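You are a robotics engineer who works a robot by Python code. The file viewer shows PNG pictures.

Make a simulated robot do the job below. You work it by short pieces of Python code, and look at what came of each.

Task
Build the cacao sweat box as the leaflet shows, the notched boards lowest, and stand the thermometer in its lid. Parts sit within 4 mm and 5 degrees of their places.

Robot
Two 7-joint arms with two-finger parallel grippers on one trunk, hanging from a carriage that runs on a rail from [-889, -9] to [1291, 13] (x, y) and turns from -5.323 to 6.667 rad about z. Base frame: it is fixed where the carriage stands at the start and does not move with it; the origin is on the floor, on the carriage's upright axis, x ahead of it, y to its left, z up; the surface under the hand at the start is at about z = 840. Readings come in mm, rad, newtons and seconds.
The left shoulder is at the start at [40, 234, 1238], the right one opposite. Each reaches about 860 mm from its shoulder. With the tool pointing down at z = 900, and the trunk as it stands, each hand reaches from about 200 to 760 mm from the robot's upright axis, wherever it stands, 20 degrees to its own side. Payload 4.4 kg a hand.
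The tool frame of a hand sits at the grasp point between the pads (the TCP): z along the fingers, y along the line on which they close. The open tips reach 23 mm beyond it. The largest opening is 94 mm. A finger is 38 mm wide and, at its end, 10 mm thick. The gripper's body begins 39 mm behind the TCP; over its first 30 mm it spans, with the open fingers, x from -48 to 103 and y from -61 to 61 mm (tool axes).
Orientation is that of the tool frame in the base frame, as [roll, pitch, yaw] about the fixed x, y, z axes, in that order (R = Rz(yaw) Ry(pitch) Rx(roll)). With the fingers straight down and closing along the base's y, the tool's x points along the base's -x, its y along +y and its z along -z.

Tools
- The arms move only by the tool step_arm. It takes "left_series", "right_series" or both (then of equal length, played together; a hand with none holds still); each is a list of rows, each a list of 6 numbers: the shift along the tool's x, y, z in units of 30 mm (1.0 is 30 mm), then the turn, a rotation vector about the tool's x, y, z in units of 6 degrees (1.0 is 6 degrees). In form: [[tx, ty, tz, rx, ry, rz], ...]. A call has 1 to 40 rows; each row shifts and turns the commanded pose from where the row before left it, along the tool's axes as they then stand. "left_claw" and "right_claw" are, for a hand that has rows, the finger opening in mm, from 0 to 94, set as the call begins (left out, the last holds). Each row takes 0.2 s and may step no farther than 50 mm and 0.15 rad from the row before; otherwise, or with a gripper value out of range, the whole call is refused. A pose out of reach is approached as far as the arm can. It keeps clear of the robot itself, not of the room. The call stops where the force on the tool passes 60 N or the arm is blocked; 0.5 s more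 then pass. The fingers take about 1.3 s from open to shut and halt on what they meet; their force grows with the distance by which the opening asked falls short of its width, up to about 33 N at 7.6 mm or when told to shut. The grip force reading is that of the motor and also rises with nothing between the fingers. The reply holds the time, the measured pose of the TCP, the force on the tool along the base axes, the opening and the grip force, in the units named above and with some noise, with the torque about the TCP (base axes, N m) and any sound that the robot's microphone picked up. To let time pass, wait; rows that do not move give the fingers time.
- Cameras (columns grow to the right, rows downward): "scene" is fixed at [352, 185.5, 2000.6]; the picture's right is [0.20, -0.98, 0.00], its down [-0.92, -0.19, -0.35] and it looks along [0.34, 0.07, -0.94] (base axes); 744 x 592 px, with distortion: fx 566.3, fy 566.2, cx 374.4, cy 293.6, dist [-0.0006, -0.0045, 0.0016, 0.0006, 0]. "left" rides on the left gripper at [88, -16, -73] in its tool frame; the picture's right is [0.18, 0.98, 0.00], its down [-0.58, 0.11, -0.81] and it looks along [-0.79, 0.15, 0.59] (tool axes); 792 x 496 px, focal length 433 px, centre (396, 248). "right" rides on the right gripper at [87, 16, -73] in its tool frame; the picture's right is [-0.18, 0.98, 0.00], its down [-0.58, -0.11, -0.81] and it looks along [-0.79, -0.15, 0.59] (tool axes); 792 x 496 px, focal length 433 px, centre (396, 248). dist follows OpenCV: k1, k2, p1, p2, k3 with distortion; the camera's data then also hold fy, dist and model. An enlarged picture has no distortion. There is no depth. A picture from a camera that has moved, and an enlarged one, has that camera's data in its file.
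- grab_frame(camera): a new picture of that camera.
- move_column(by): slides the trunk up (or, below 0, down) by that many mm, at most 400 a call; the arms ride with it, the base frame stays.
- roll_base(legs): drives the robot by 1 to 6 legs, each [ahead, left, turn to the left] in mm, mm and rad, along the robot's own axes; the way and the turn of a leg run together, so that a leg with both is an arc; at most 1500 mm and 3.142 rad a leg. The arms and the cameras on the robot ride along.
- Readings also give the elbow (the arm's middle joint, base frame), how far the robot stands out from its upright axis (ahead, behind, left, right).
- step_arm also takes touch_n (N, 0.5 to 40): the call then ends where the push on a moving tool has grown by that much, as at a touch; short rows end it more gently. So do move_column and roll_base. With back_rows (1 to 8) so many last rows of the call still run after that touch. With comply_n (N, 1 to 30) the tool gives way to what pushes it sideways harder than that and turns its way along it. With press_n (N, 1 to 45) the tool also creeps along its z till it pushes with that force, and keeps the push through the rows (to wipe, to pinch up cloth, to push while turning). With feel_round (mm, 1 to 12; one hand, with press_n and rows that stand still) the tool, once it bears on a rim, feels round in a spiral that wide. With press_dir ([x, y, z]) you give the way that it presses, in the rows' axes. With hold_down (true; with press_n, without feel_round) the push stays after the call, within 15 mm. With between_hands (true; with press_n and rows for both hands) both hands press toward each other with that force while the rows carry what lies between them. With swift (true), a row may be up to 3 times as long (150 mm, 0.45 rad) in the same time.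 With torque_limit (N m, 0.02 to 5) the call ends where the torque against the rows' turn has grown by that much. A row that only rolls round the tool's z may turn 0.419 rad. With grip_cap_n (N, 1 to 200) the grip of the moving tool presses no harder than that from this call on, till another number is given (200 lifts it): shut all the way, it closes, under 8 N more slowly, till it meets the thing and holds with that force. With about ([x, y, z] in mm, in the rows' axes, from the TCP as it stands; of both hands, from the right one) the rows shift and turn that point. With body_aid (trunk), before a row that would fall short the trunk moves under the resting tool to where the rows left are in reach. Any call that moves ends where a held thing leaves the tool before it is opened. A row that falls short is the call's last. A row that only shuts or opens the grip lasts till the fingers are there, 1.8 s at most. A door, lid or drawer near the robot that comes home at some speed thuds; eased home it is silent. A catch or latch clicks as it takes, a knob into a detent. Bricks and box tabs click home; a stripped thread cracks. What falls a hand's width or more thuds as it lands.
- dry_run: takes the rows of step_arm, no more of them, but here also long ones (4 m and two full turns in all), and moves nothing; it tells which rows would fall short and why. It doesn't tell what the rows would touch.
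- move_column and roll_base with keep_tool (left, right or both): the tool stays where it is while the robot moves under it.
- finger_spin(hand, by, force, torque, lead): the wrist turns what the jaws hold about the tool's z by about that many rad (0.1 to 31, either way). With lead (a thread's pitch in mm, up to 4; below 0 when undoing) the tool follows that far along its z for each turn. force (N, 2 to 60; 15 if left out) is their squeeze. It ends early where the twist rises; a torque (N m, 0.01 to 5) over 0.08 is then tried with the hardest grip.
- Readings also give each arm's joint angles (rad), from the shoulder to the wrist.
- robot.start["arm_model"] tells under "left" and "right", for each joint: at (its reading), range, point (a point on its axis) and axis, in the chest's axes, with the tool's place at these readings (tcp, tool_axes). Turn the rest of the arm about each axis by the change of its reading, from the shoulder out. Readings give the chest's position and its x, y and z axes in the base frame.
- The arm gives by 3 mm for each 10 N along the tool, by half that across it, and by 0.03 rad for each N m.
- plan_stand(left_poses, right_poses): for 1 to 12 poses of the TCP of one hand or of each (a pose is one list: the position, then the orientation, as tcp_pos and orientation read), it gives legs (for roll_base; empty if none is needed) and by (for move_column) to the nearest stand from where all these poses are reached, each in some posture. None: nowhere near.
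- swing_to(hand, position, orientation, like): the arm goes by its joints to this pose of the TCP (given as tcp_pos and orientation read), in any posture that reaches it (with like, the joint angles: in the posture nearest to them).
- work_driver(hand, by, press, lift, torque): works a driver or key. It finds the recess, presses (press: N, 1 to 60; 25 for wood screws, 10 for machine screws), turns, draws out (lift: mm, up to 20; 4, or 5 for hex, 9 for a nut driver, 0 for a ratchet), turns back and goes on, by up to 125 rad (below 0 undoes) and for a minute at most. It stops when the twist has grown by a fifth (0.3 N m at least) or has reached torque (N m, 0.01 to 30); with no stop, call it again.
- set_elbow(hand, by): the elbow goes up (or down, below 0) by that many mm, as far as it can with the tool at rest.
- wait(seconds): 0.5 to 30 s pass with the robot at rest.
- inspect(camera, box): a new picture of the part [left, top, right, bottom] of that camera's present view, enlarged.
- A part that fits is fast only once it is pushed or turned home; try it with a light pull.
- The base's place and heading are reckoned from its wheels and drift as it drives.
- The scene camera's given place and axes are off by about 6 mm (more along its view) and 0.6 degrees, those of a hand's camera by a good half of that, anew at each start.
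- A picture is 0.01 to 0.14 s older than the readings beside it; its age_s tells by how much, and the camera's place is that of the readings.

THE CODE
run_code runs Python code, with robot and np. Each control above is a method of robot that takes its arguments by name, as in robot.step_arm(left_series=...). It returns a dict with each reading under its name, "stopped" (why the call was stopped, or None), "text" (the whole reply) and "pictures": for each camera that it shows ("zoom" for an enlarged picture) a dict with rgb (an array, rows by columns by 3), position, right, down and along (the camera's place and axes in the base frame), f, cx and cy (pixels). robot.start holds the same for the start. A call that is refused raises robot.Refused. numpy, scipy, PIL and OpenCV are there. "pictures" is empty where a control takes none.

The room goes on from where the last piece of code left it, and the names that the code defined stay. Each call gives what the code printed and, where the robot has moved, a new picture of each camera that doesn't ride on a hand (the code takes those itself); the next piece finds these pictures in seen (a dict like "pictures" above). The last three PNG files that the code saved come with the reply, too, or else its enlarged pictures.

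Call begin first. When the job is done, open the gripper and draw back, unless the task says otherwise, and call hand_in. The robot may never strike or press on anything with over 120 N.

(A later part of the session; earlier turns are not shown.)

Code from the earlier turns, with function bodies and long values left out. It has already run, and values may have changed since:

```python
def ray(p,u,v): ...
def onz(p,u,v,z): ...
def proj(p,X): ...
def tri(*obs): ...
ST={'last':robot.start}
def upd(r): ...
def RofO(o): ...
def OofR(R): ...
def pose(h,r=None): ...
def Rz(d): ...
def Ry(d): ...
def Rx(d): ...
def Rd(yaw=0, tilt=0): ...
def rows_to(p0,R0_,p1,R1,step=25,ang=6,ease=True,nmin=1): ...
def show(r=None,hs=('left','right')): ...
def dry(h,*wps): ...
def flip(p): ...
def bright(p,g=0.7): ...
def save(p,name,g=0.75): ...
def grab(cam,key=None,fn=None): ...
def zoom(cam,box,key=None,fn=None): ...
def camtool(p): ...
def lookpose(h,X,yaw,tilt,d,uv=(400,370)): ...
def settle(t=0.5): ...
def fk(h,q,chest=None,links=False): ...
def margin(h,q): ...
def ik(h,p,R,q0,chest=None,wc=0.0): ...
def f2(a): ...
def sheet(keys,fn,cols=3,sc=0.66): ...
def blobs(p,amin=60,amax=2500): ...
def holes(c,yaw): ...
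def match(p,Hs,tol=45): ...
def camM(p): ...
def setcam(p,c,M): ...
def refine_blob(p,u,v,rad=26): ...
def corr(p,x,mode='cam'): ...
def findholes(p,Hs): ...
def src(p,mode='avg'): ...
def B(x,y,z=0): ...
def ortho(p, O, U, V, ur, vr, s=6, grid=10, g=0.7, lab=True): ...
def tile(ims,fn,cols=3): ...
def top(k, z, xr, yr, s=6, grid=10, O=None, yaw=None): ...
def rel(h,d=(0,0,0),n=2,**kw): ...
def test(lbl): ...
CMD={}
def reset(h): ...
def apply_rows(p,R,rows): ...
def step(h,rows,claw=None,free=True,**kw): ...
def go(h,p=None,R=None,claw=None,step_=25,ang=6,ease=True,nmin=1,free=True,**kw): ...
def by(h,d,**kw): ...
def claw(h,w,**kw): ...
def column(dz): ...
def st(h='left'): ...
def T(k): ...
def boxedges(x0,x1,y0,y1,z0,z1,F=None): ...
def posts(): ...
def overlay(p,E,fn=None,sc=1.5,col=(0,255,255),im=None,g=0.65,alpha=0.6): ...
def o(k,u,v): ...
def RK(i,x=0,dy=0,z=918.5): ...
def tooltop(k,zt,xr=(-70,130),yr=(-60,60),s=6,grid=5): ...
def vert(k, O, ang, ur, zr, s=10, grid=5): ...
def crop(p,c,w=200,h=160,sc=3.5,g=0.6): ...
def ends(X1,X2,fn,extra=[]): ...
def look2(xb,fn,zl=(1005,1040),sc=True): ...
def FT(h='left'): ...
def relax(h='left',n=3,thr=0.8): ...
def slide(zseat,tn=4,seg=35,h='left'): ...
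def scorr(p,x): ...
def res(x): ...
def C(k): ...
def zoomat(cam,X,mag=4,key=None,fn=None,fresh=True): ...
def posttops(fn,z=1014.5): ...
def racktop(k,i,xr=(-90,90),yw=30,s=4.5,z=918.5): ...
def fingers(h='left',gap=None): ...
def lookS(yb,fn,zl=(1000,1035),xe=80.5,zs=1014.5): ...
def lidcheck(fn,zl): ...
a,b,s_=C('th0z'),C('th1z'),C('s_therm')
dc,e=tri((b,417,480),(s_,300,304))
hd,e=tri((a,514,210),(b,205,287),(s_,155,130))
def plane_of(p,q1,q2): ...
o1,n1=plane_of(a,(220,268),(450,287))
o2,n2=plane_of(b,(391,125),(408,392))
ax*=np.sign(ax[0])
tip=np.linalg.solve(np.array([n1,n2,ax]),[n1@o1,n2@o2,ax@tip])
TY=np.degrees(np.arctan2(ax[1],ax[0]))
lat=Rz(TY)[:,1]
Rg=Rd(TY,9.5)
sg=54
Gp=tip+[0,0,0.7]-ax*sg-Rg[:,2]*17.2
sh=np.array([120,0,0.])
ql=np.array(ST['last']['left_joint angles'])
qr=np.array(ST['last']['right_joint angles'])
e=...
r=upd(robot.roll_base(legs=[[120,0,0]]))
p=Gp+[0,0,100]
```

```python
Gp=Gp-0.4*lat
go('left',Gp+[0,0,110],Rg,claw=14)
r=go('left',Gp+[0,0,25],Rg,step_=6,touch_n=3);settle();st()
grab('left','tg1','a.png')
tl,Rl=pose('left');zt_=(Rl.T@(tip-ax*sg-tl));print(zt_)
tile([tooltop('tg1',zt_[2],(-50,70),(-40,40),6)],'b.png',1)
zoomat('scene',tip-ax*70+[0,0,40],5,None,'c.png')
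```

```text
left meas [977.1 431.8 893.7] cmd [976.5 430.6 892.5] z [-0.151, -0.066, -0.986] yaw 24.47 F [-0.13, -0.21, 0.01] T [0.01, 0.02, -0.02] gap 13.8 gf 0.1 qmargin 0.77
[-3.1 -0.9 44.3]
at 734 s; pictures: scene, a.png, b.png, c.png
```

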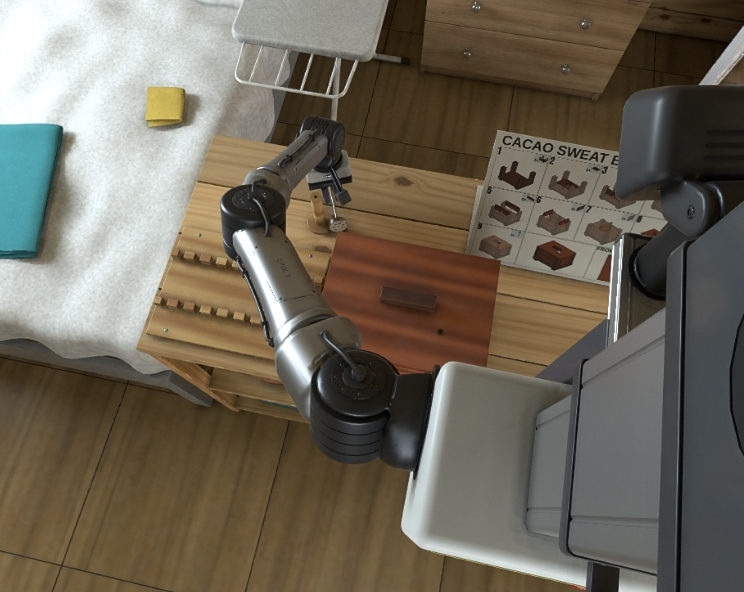

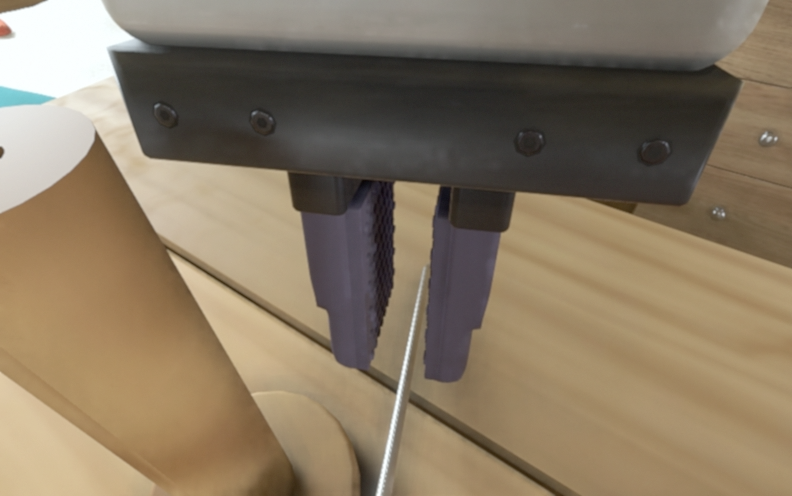

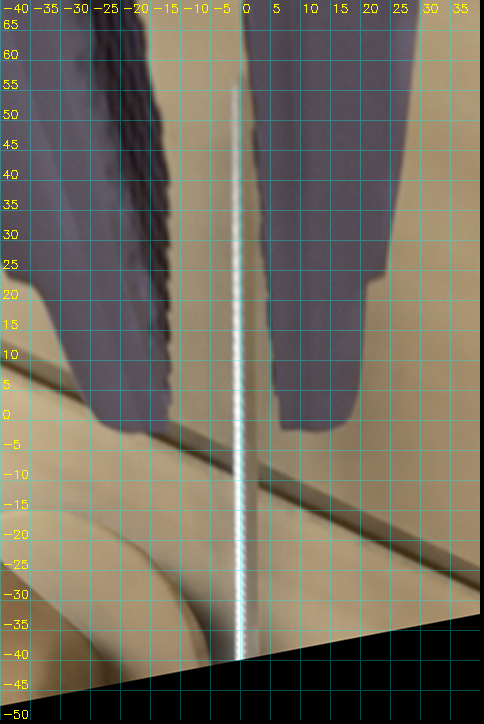

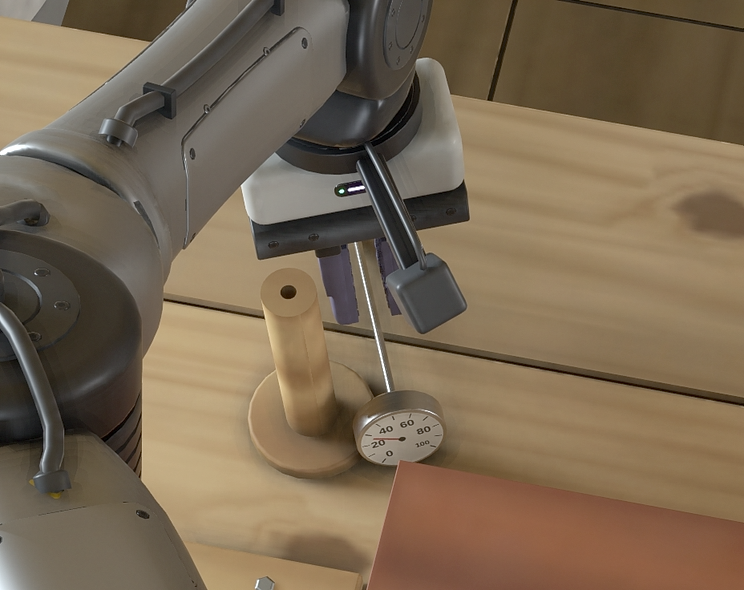

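```python
Gp=Gp-0.3*lat
r=go('left',Gp+[0,0,6],Rg,step_=4,touch_n=3);
r=go('left',Gp+[0,0,-5],Rg,step_=1,ease=False,touch_n=2.5,free=False);settle();st();print(Gp)
if r['stopped']:by('left',[0,0,0.8],free=False)
claw('left',8);claw('left',0);settle(1);st()
grab('left','tg2','a.png')
```

```text
STOP: stopped in row 10 (left hand): the force on the tool changed by as much as was asked; the commanded pose now lies on the row's line, as far along as the tool got
left meas [977.1 429.8 864.6] cmd [977.  429.7 864.6] z [-0.151, -0.066, -0.986] yaw 24.47 F [-0.33, -0.51, 0.01] T [-0.01, -0.02, 0.0] gap 13.8 gf 0.0 qmargin 0.78
[976.4 429.9 867.1]
left meas [976.9 429.8 866.3] cmd [977.  429.7 865.4] z [-0.151, -0.066, -0.986] yaw 24.47 F [0.19, 0.05, 0.0] T [-0.01, 0.01, 0.02] gap 2.5 gf 32.7 qmargin 0.78
at 743 s; pictures: scene, a.png
```

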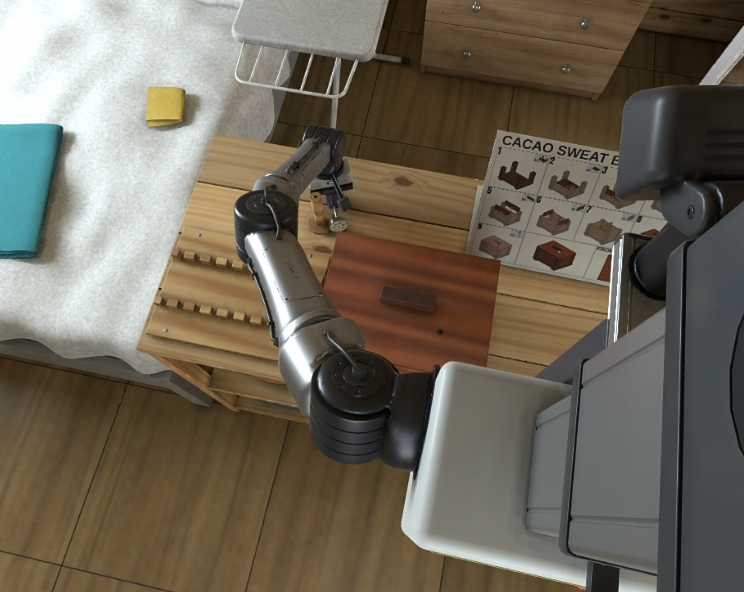

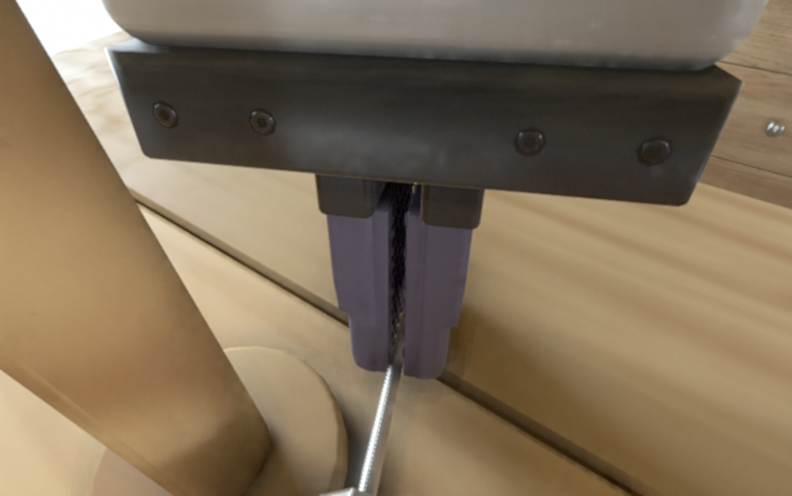

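```python
by('left',[1,-2,16],step_=2.5);settle(2);st()
grab('left','tg3','a.png')
zoomat('scene',tip-ax*90+[0,0,20],6,None,'c.png')
```

```text
left meas [978.5 427.9 883.4] cmd [978.2 427.8 882.5] z [-0.151, -0.066, -0.986] yaw 24.47 F [0.15, -0.07, -0.41] T [0.06, -0.02, 0.01] gap 2.5 gf 33.3 qmargin 0.78
at 747 s; pictures: scene, a.png, c.png
```

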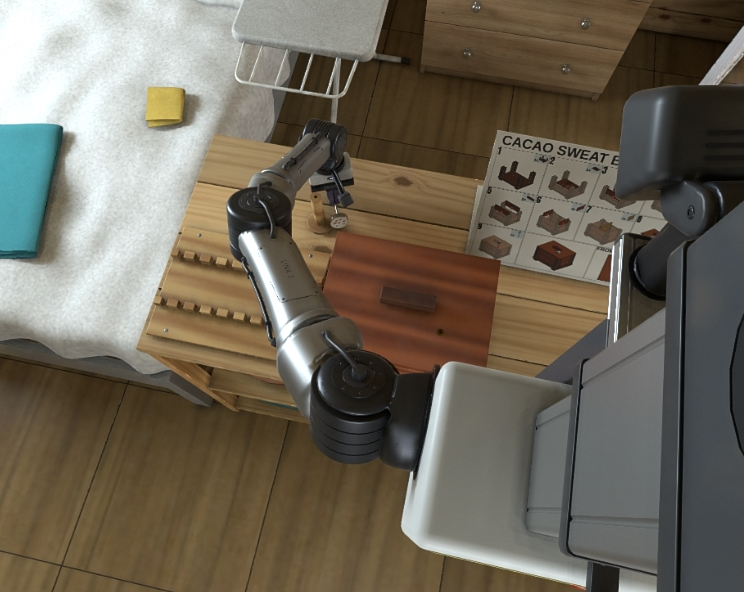

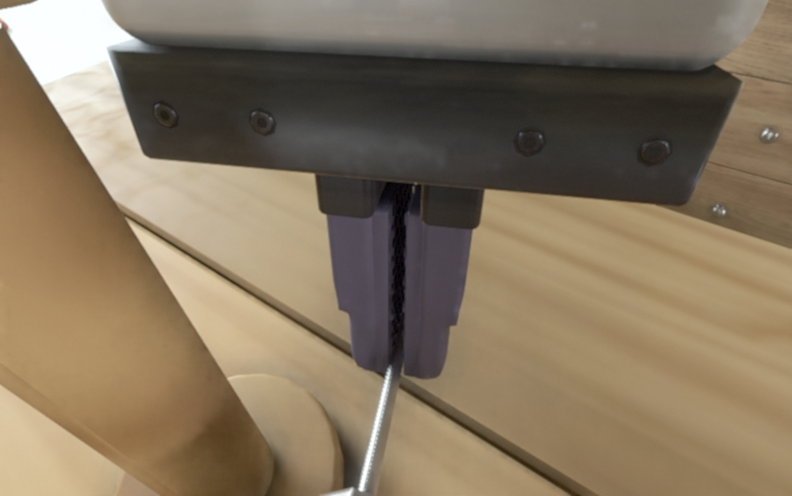

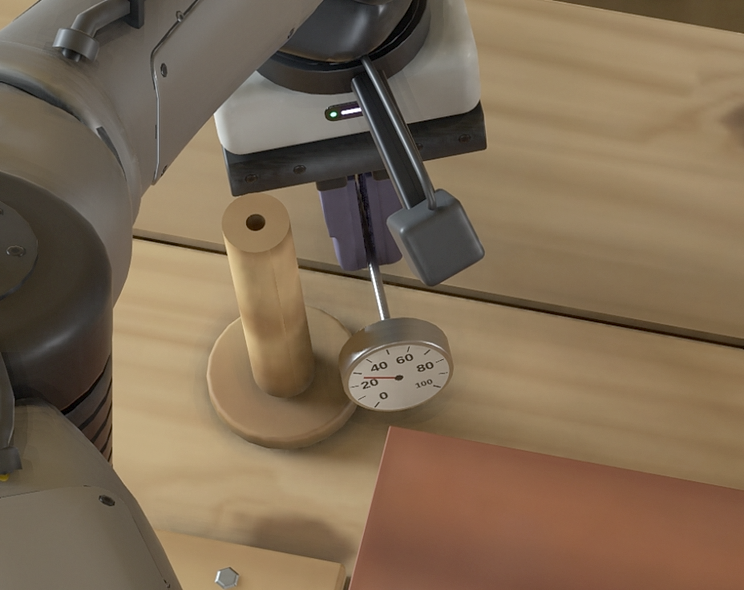

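```python
by('left',[6,-8,120],step_=12);by('left',[0,0,110],step_=18);st()
HO=np.array([785,185,1150.]);RH=Rd(100,90)
print(dry('left',([880,340,1150],Rd(60,45)),(HO,RH)))
go('left',[880,340,1150],Rd(60,45),step_=15,ang=5);st();print(ST['last']['left_elbow'],ST['last']['left_joint angles'])
go('left',[830,260,1155],Rd(82,68),step_=15,ang=5);st();print(ST['last']['left_elbow'],ST['last']['left_joint angles'])
grab('left','tg4','a.png')
```

```text
left meas [ 983.2  419.1 1113.3] cmd [ 983.7  419.4 1113. ] z [-0.151, -0.066, -0.986] yaw 24.47 F [-0.8, 0.1, -0.1] T [0.02, -0.07, 0.05] gap 2.5 gf 32.8 qmargin 0.40
every row is in reach
left meas [ 881.   340.  1150.5] cmd [ 880.2  340.  1150.1] z [-0.35, -0.615, -0.707] yaw 59.97 F [0.5, -0.8, -0.3] T [0.0, -0.01, 0.01] gap 2.5 gf 32.9 qmargin 0.46
[635.1, 558.8, 1294.0] [1.288, 1.108, -1.393, 1.593, 2.229, -1.552, 1.48]
left meas [ 830.2  259.2 1157.1] cmd [ 830.   259.8 1155.4] z [-0.129, -0.918, -0.374] yaw 82.00 F [-0.1, 0.2, -0.3] T [0.02, 0.0, 0.0] gap 2.5 gf 33.0 qmargin 0.30
[581.2, 579.9, 1277.5] [1.066, 1.243, -1.319, 1.916, 2.559, -1.021, 1.618]
at 758 s; pictures: scene, a.png
```

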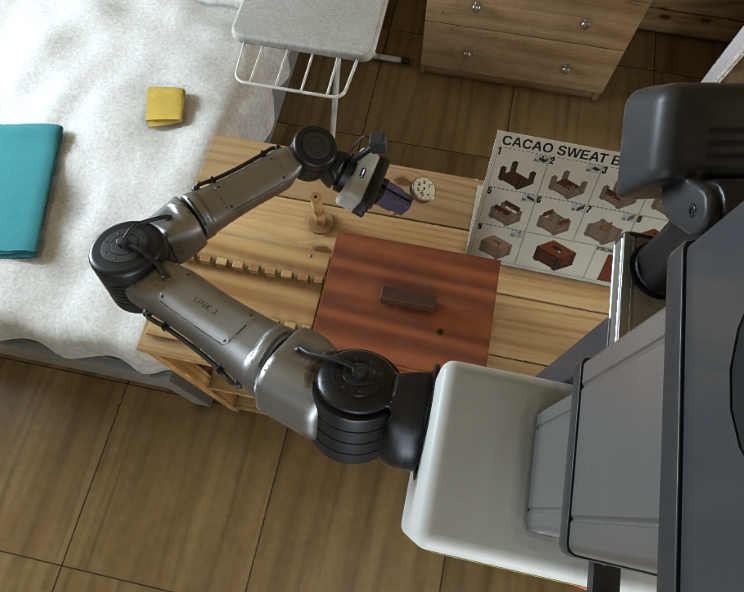

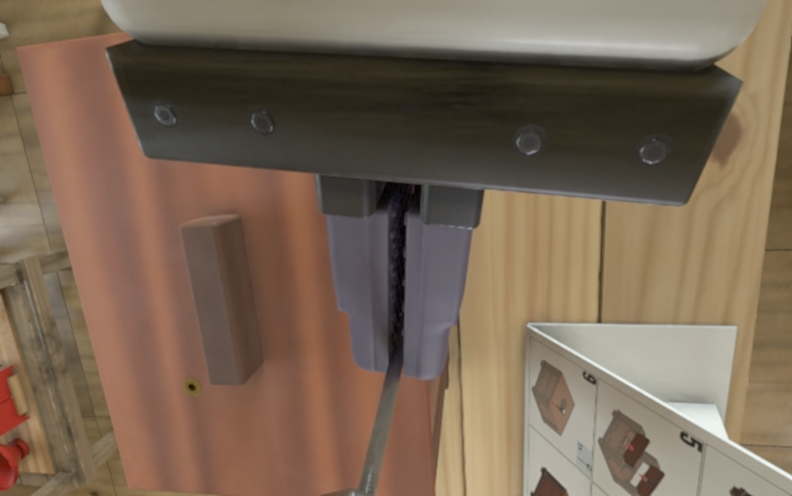

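```python
HO=np.array([785,195,1160.]);RH=Rd(86,90)
print(dry('left',(HO,RH)))
go('left',HO,RH,step_=12,ang=4);settle();st();print(ST['last']['left_elbow'],ST['last']['left_joint angles'])
tl,Rl=pose('left');DT=tl+Rl@[76,0,15.5];print('dial top',DT)
print(dry('right',([DT[0]+10,DT[1]-160,1260],Rd(90,-15))))
go('right',[DT[0]+10,DT[1]-160,1260],Rd(90,-15),claw=70);settle();st('right')
grab('right','ho0','a.png');zoomat('right',DT-[0,0,60],2.2,'ho0z','b.png',fresh=False)
zoomat('scene',DT-[0,0,20],5,'ho0s','c.png')
```

```text
every row is in reach
left meas [ 784.5  196.  1159.8] cmd [ 785.   194.9 1160. ] z [-0.066, -0.998, 0.0] yaw 86.23 F [-0.01, -0.07, -0.83] T [0.04, 0.01, 0.0] gap 2.5 gf 33.0 qmargin -0.01
[563.2, 574.3, 1222.2] [0.698, 1.196, -1.094, 2.086, 2.868, -0.805, 1.349]
dial top [ 783.4  180.6 1235.8]
every row is in reach
right meas [ 794.7   20.5 1260.6] cmd [ 793.4   21.1 1260.7] z [-0.001, 0.258, -0.966] yaw 89.78 F [-0.19, -0.3, 0.38] T [0.03, -0.04, 0.02] gap 69.9 gf 0.0 qmargin 0.44
at 765 s; pictures: scene, a.png, b.png, c.png
```

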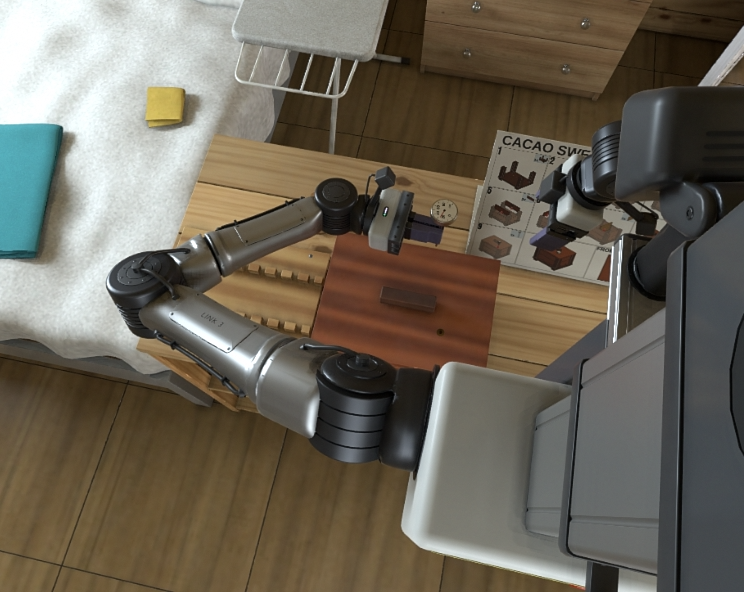

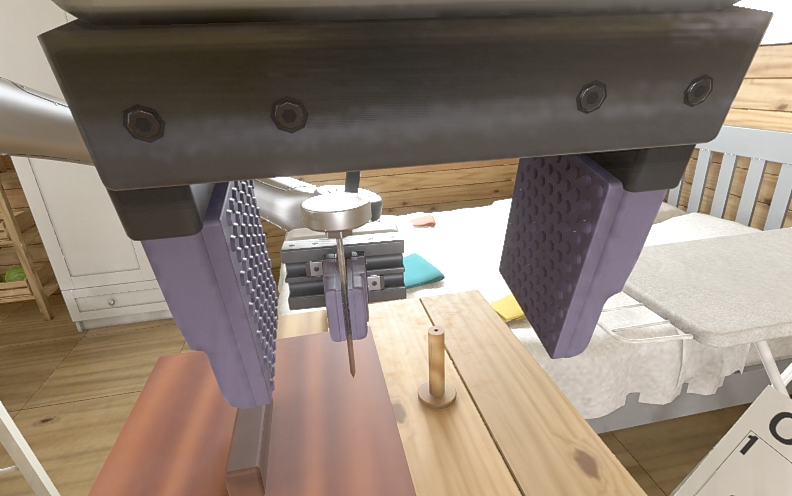

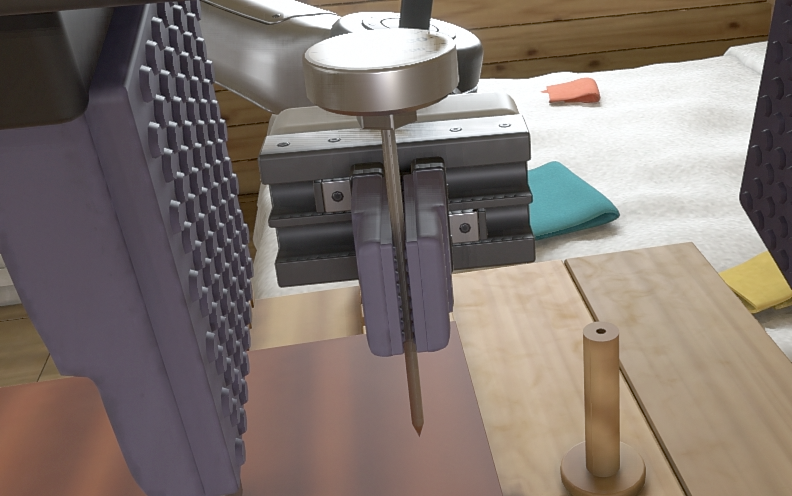

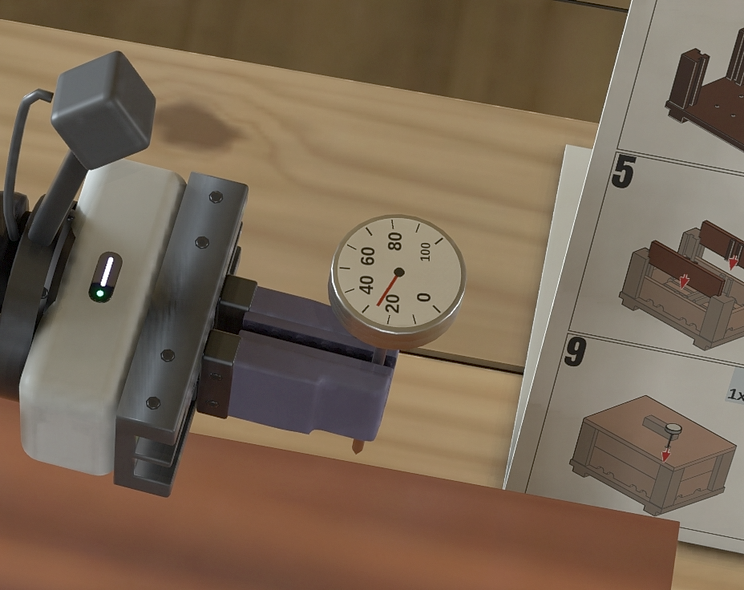

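```python
a,s_=C('ho0z'),C('ho0s')
d_,e=tri((a,380,47),(s_,399,272));t_,e2=tri((a,419,436),(s_,357,454));print('dial',d_,e,'tip',t_,e2,np.linalg.norm(d_-t_))
print('scene only',onz(s_,399,272,DT[2]),onz(s_,357,454,DT[2]-130))
print('in left tool',Rl.T@(onz(s_,399,272,DT[2])-tl),Rl.T@(onz(s_,357,454,DT[2]-130)-tl))
r=upd(robot.set_elbow(hand='left',by=-70));settle();reset('left');st();print(ST['last']['left_elbow'],ST['last']['left_joint angles'])
zoomat('scene',DT-[0,0,20],5,'ho1s','c.png')
```

```text
dial [ 783.   174.1 1239.5] [2.3, 2.3] tip [ 783.2  175.7 1107.7] [1.6, 1.6] 131.77491690181202
scene only [ 782.4  173.8 1235.8] [ 782.4  175.2 1105.8]
in left tool [76.   0.6 22.3] [-54.    0.8  20.8]
left meas [ 784.9  195.5 1159.6] cmd [ 784.9  195.5 1159.6] z [-0.069, -0.998, 0.002] yaw 86.06 F [-0.22, -0.14, -0.43] T [0.03, -0.02, 0.04] gap 2.5 gf 32.8 qmargin 0.32
[532.2, 551.9, 1151.6] [0.309, 1.037, -0.576, 2.084, 2.543, -0.915, 1.658]
at 767 s; pictures: scene, c.png
```

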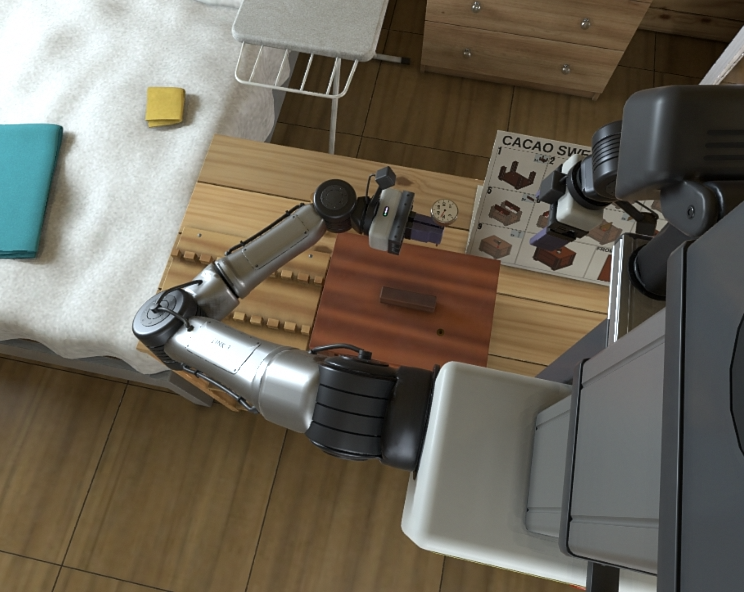

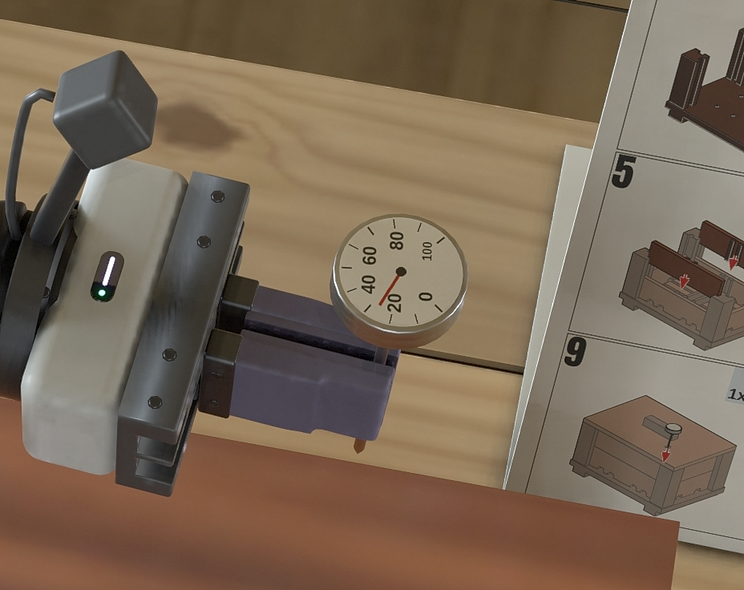

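```python
tl,Rl=pose('left');DT=tl+Rl@[76,0,19];print(DT)
print(dry('right',([DT[0],DT[1],1300],Rd(88)),([DT[0],DT[1],1242],Rd(88))))
go('right',[DT[0],DT[1]-90,1305],Rd(88,0),claw=62,step_=15)
go('right',[DT[0],DT[1],1300],Rd(88,0),step_=12)
r=go('right',[DT[0],DT[1],DT[2]+6.5],step_=5,touch_n=3);settle();st('right');st()
grab('right','ho2','a.png')
zoomat('scene',DT-[0,0,0],5,'ho2s','c.png')
```

```text
[ 783.4  176.7 1235.6]
every row is in reach
right meas [ 784.5  176.5 1242.6] cmd [ 783.7  176.7 1242.2] z [-0.001, 0.001, -1.0] yaw 88.21 F [-0.1, -0.11, -0.21] T [0.01, -0.02, 0.02] gap 61.8 gf 0.1 qmargin 0.27
left meas [ 784.4  195.6 1160.3] cmd [ 784.9  195.5 1159.6] z [-0.065, -0.998, 0.0] yaw 86.29 F [0.22, 0.54, -0.33] T [0.04, -0.02, -0.01] gap 2.7 gf 32.8 qmargin 0.32
at 775 s; pictures: scene, a.png, c.png
```

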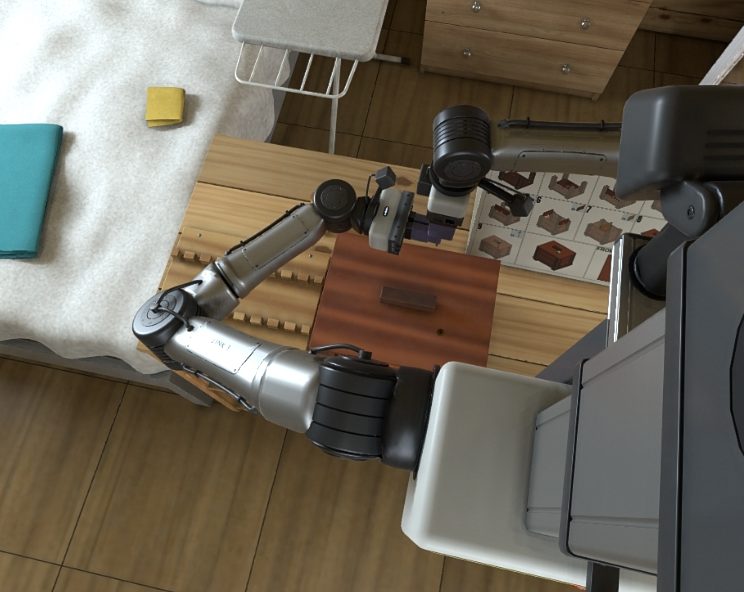

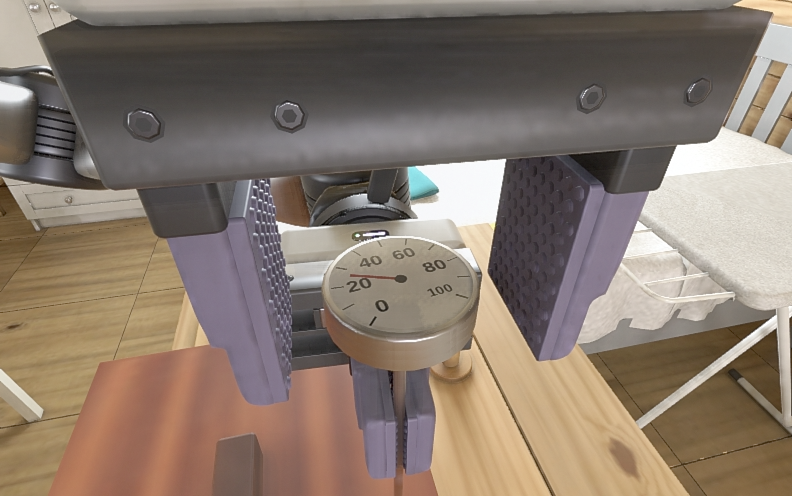

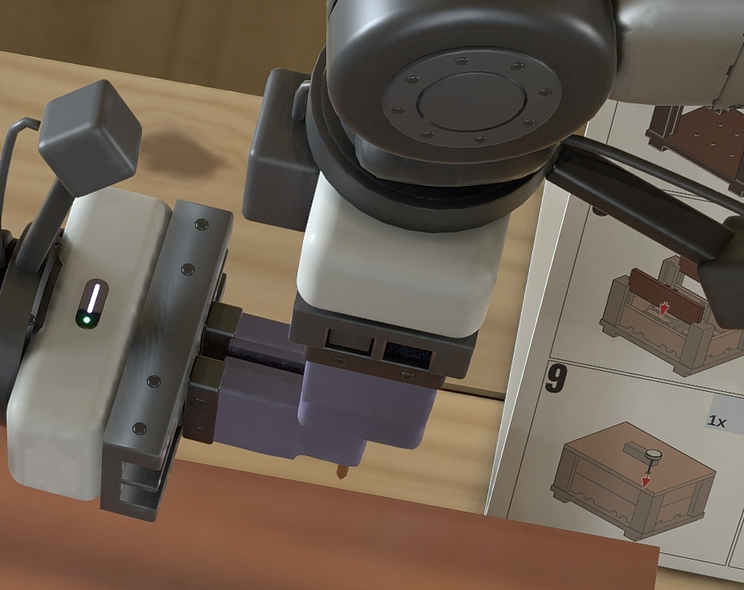

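```python
zoom('right',[220,200,600,440],'ho2z')
tile([tooltop('ho2z',23,(-40,60),(-50,60),7),tooltop('ho2z',7,(-40,60),(-50,60),7)],'a.png',2)
```

```text
at 775 s; pictures: a.png
```

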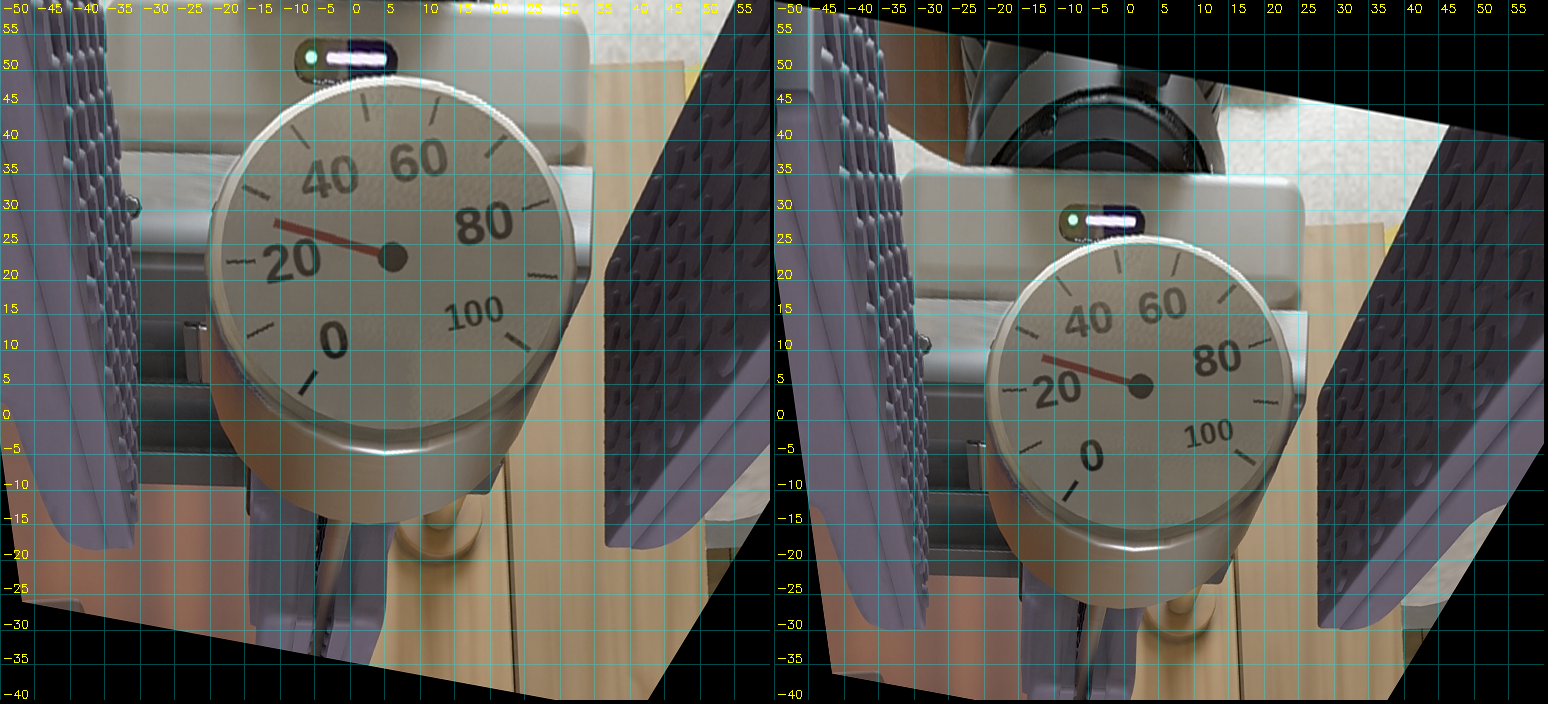

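```python
by('right',[0,3,-1.0],free=False)
claw('right',48);st('right');st()
claw('right',0,grip_cap_n=25);settle(1);st('right');st()
grab('right','ho3','a.png')
```

```text
right meas [ 784.4  179.7 1240.2] cmd [ 783.7  179.7 1241.2] z [-0.001, 0.001, -1.0] yaw 88.21 F [-0.12, 0.32, 0.05] T [0.0, 0.0, 0.02] gap 47.9 gf 0.0 qmargin 0.26
left meas [ 784.4  195.6 1160.4] cmd [ 784.9  195.5 1159.6] z [-0.067, -0.998, 0.001] yaw 86.17 F [-0.02, -0.19, -0.29] T [0.0, 0.0, 0.0] gap 2.7 gf 33.1 qmargin 0.32
right meas [ 784.7  179.8 1240.1] cmd [ 783.7  179.7 1241.2] z [-0.001, 0.001, -1.0] yaw 88.21 F [-0.47, -0.22, 0.16] T [0.01, 0.02, 0.05] gap 40.1 gf 22.0 qmargin 0.26
left meas [ 784.5  195.7 1160.3] cmd [ 784.9  195.5 1159.6] z [-0.067, -0.998, 0.002] yaw 86.17 F [0.79, 0.24, -0.15] T [-0.01, 0.0, -0.01] gap 2.7 gf 32.6 qmargin 0.32
at 780 s; pictures: scene, a.png
```

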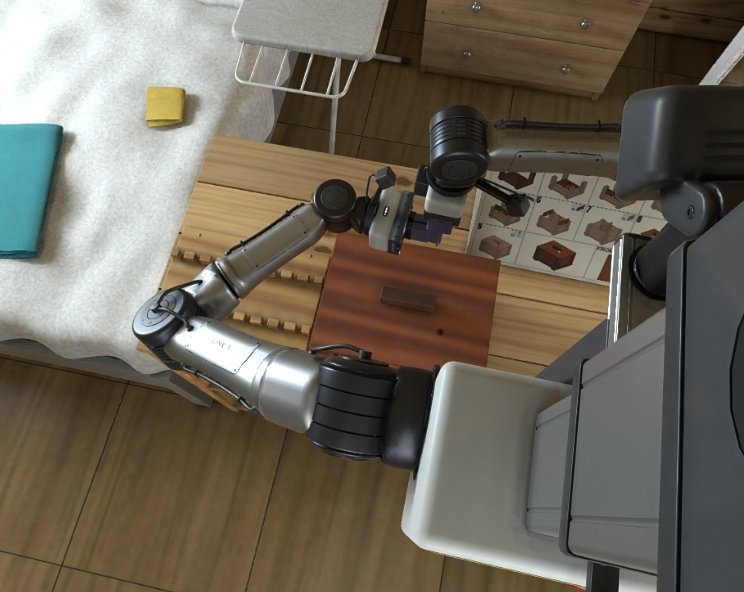

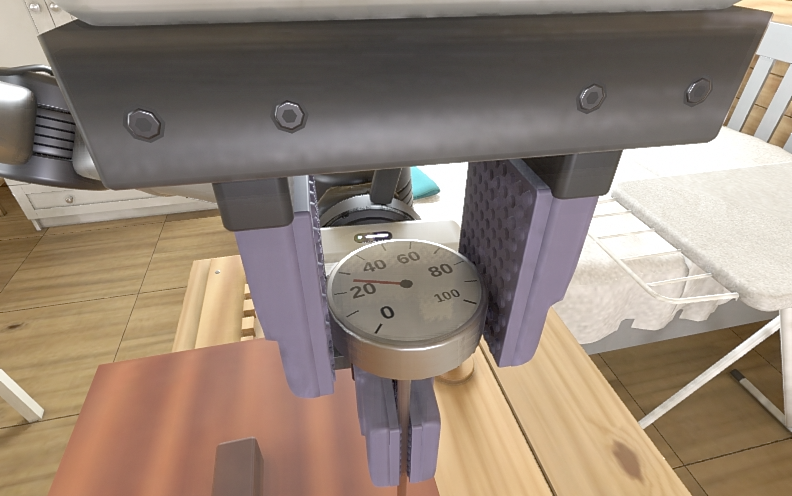

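```python
claw('left',30);st();st('right')
c=CMD['left'];go('left',c['p']-c['R'][:,2]*70,step_=8);settle();st();st('right')
grab('right','ho4','a.png');grab('left','ho5','b.png')
```

```text
left meas [ 784.4  195.7 1160.3] cmd [ 784.9  195.5 1159.6] z [-0.066, -0.998, 0.002] yaw 86.23 F [-0.09, 0.04, 0.31] T [0.01, 0.01, -0.01] gap 30.5 gf 0.0 qmargin 0.32
right meas [ 784.8  179.8 1240. ] cmd [ 783.7  179.7 1241.2] z [-0.001, 0.001, -1.0] yaw 88.21 F [0.03, -0.11, -0.06] T [-0.03, 0.01, 0.02] gap 40.1 gf 22.5 qmargin 0.26
left meas [ 789.7  265.9 1161.2] cmd [ 789.7  265.6 1160.4] z [-0.066, -0.998, 0.002] yaw 86.23 F [0.31, 0.36, -0.22] T [-0.01, 0.0, 0.0] gap 30.5 gf 0.0 qmargin 0.25
right meas [ 784.8  179.9 1240. ] cmd [ 783.7  179.7 1241.2] z [-0.001, 0.001, -1.0] yaw 88.21 F [0.22, 0.07, 0.22] T [-0.02, 0.02, 0.01] gap 40.1 gf 22.3 qmargin 0.26
at 785 s; pictures: scene, a.png, b.png
```

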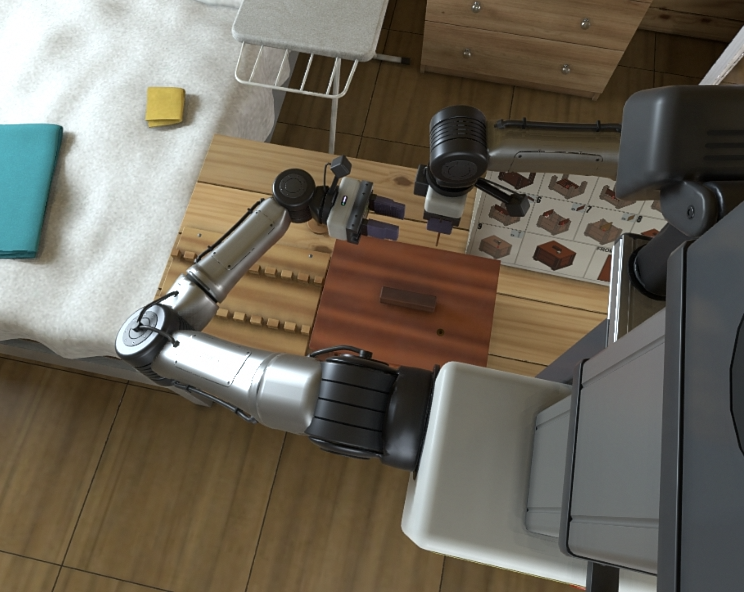

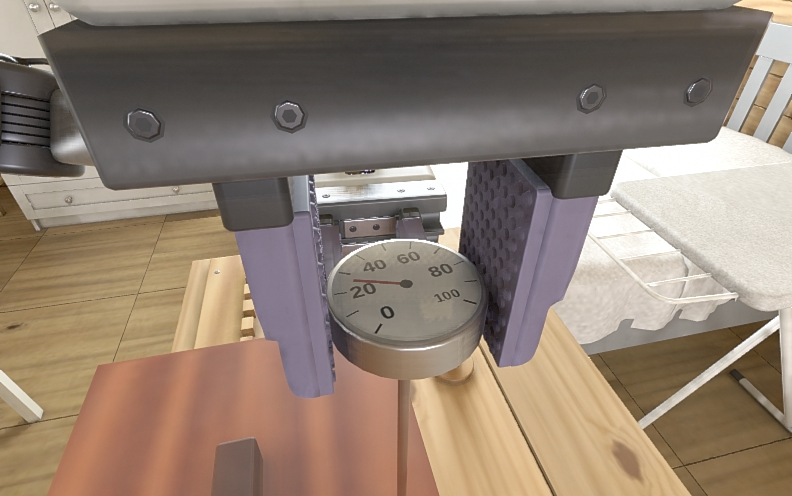

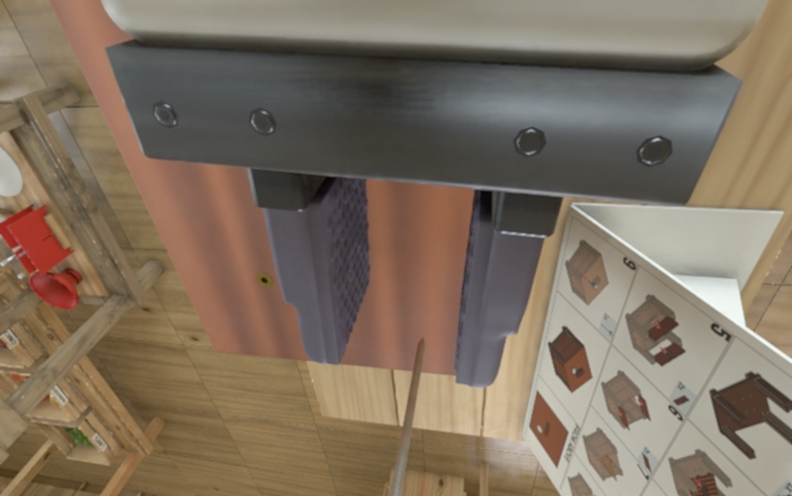

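```python
H1=onz(C('ho5'),264,280,1029.8);print('hole from left',H1)
tr,Rr=pose('right');print('tip pred',tr+Rr@[0,0,135.5],'left cam',onz(C('ho5'),423,337,1105))
zoomat('scene',H1,6,'hs0')
print(dry('left',([700,330,1150],Rd(86,85)),([H1[0]-14,H1[1]+165,1125],Rd(88,82))))
go('left',[700,330,1150],Rd(86,85),claw=94,step_=15);go('left',[H1[0]-14,H1[1]+165,1125],Rd(88,82),step_=15);settle();st();print(ST['last']['left_elbow'],ST['last']['left_joint angles'])
grab('left','hl0','a.png');zoomat('left',H1,6,'hl0z',fresh=False)
tile([top('hl0z',1029.8,(-15,15),(-15,15),14,2,H1,0),top('hs0',1029.8,(-15,15),(-15,15),14,2,H1,0)],'b.png',2)
```

```text
hole from left [ 653.6  138.  1029.8]
tip pred [ 784.7  180.  1104.5] left cam [ 783.5  176.9 1105. ]
every row is in reach
left meas [ 640.   303.4 1124.4] cmd [ 639.7  303.  1124.8] z [-0.041, -0.99, -0.137] yaw 87.68 F [-0.13, 0.41, 0.16] T [0.02, 0.0, 0.01] gap 93.8 gf 0.0 qmargin 0.25
[333.5, 558.5, 1176.8] [-0.744, 0.986, 0.403, 2.267, 2.417, -1.237, 1.588]
at 790 s; pictures: scene, a.png, b.png
```

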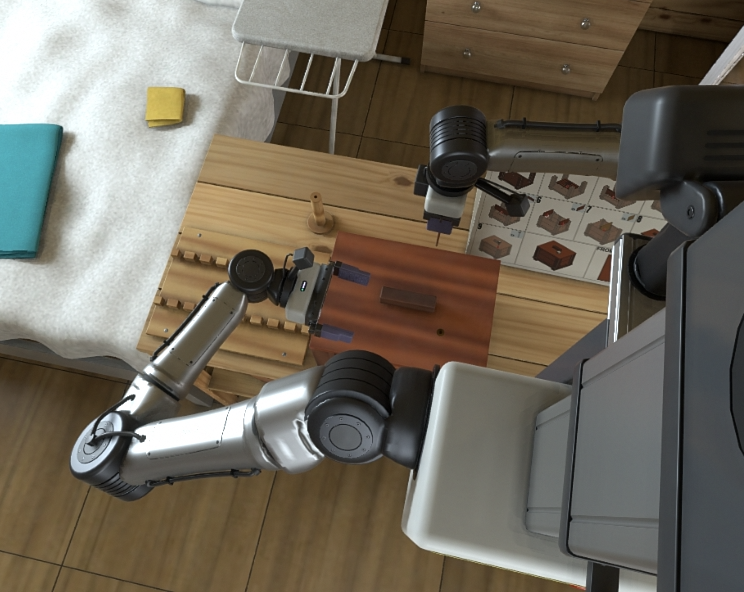

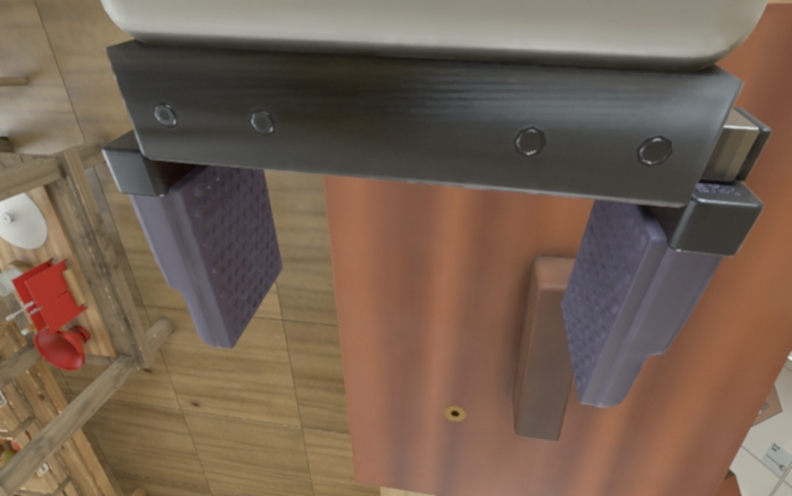

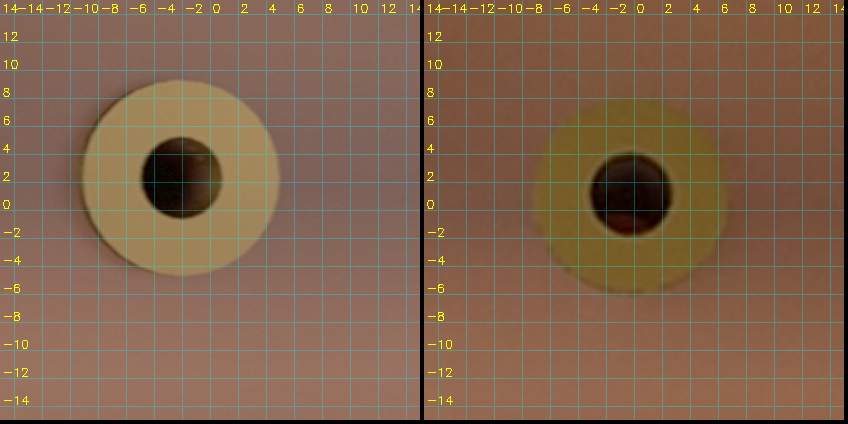

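```python
H=np.array([655.5,139.5,1029.8])
print(dry('right',([H[0]+1.2,H[1]+3,1225],Rd(90)),([H[0]+1.2,H[1]+3,1060],Rd(90))))
go('right',[H[0]+1.2,H[1]+3,1225],Rd(90),step_=15)
go('right',[H[0]+1.2,H[1]+3,1171],step_=6,touch_n=3);settle();st('right')
def tipcheck(fn):
    zoomat('left',H+[0,0,12],6,'tl');zoomat('scene',H+[0,0,10],6,'ts')
    tile([top('tl',1029.8,(-15,15),(-25,15),12,2,H,0),top('ts',1029.8,(-15,15),(-15,15),12,2,H,0)],fn,2)
tipcheck('b.png');grab('left',None,'a.png')
```

```text
every row is in reach
right meas [ 655.5  142.3 1171.8] cmd [ 656.5  142.5 1171.2] z [0.003, 0.003, -1.0] yaw 89.82 F [-0.1, -0.15, -0.08] T [-0.04, -0.01, 0.04] gap 40.1 gf 22.0 qmargin 0.25
at 797 s; pictures: scene, b.png, a.png
```

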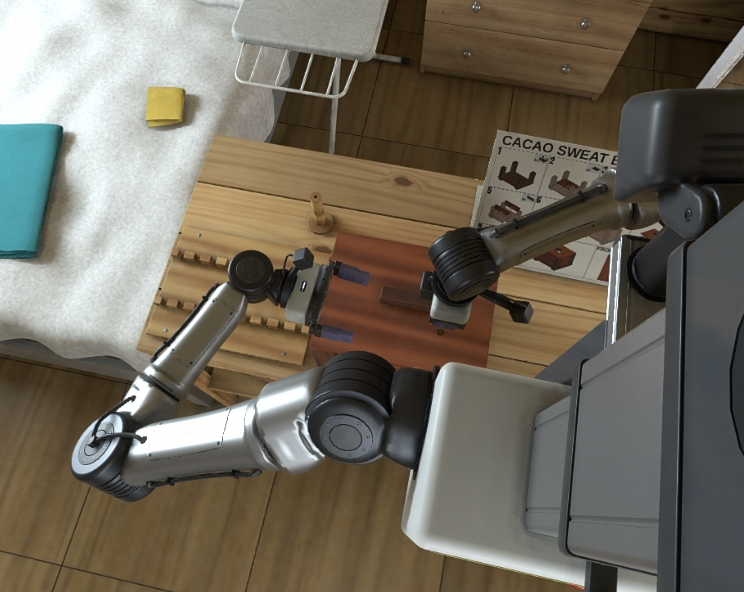

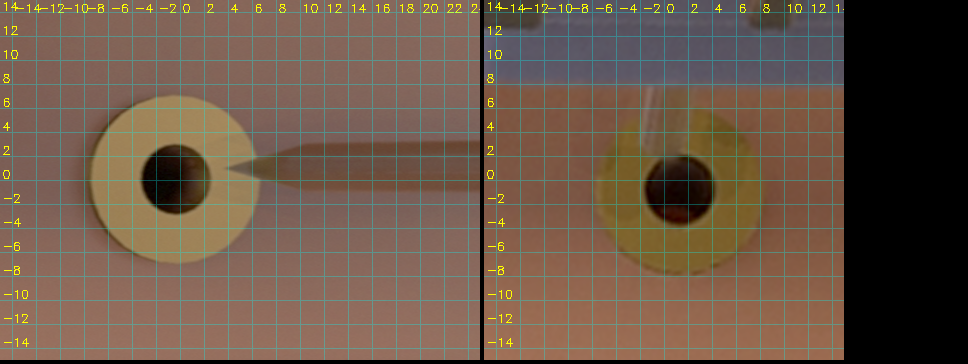

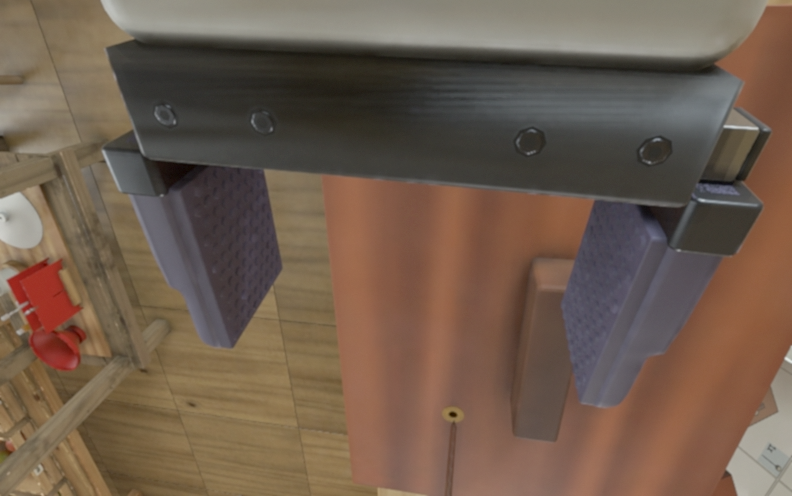

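```python
by('right',[-0.9,-1.3,0],free=False);settle();st('right')
tipcheck('a.png')
r=by('right',[0,0,-24],step_=1.5,ease=False,touch_n=2.5,free=False);settle();st('right')
tipcheck('b.png')
```

```text
right meas [ 656.5  142.9 1171.6] cmd [ 655.6  141.2 1171.2] z [0.003, 0.003, -1.0] yaw 89.82 F [-0.11, -0.35, 0.31] T [0.02, -0.01, -0.01] gap 40.1 gf 22.1 qmargin 0.25
right meas [ 655.5  139.7 1147. ] cmd [ 655.6  141.2 1147.2] z [0.003, 0.003, -1.0] yaw 89.82 F [-0.12, 0.19, -0.14] T [-0.02, 0.0, 0.0] gap 40.1 gf 22.4 qmargin 0.25
at 801 s; pictures: scene, a.png, b.png
```

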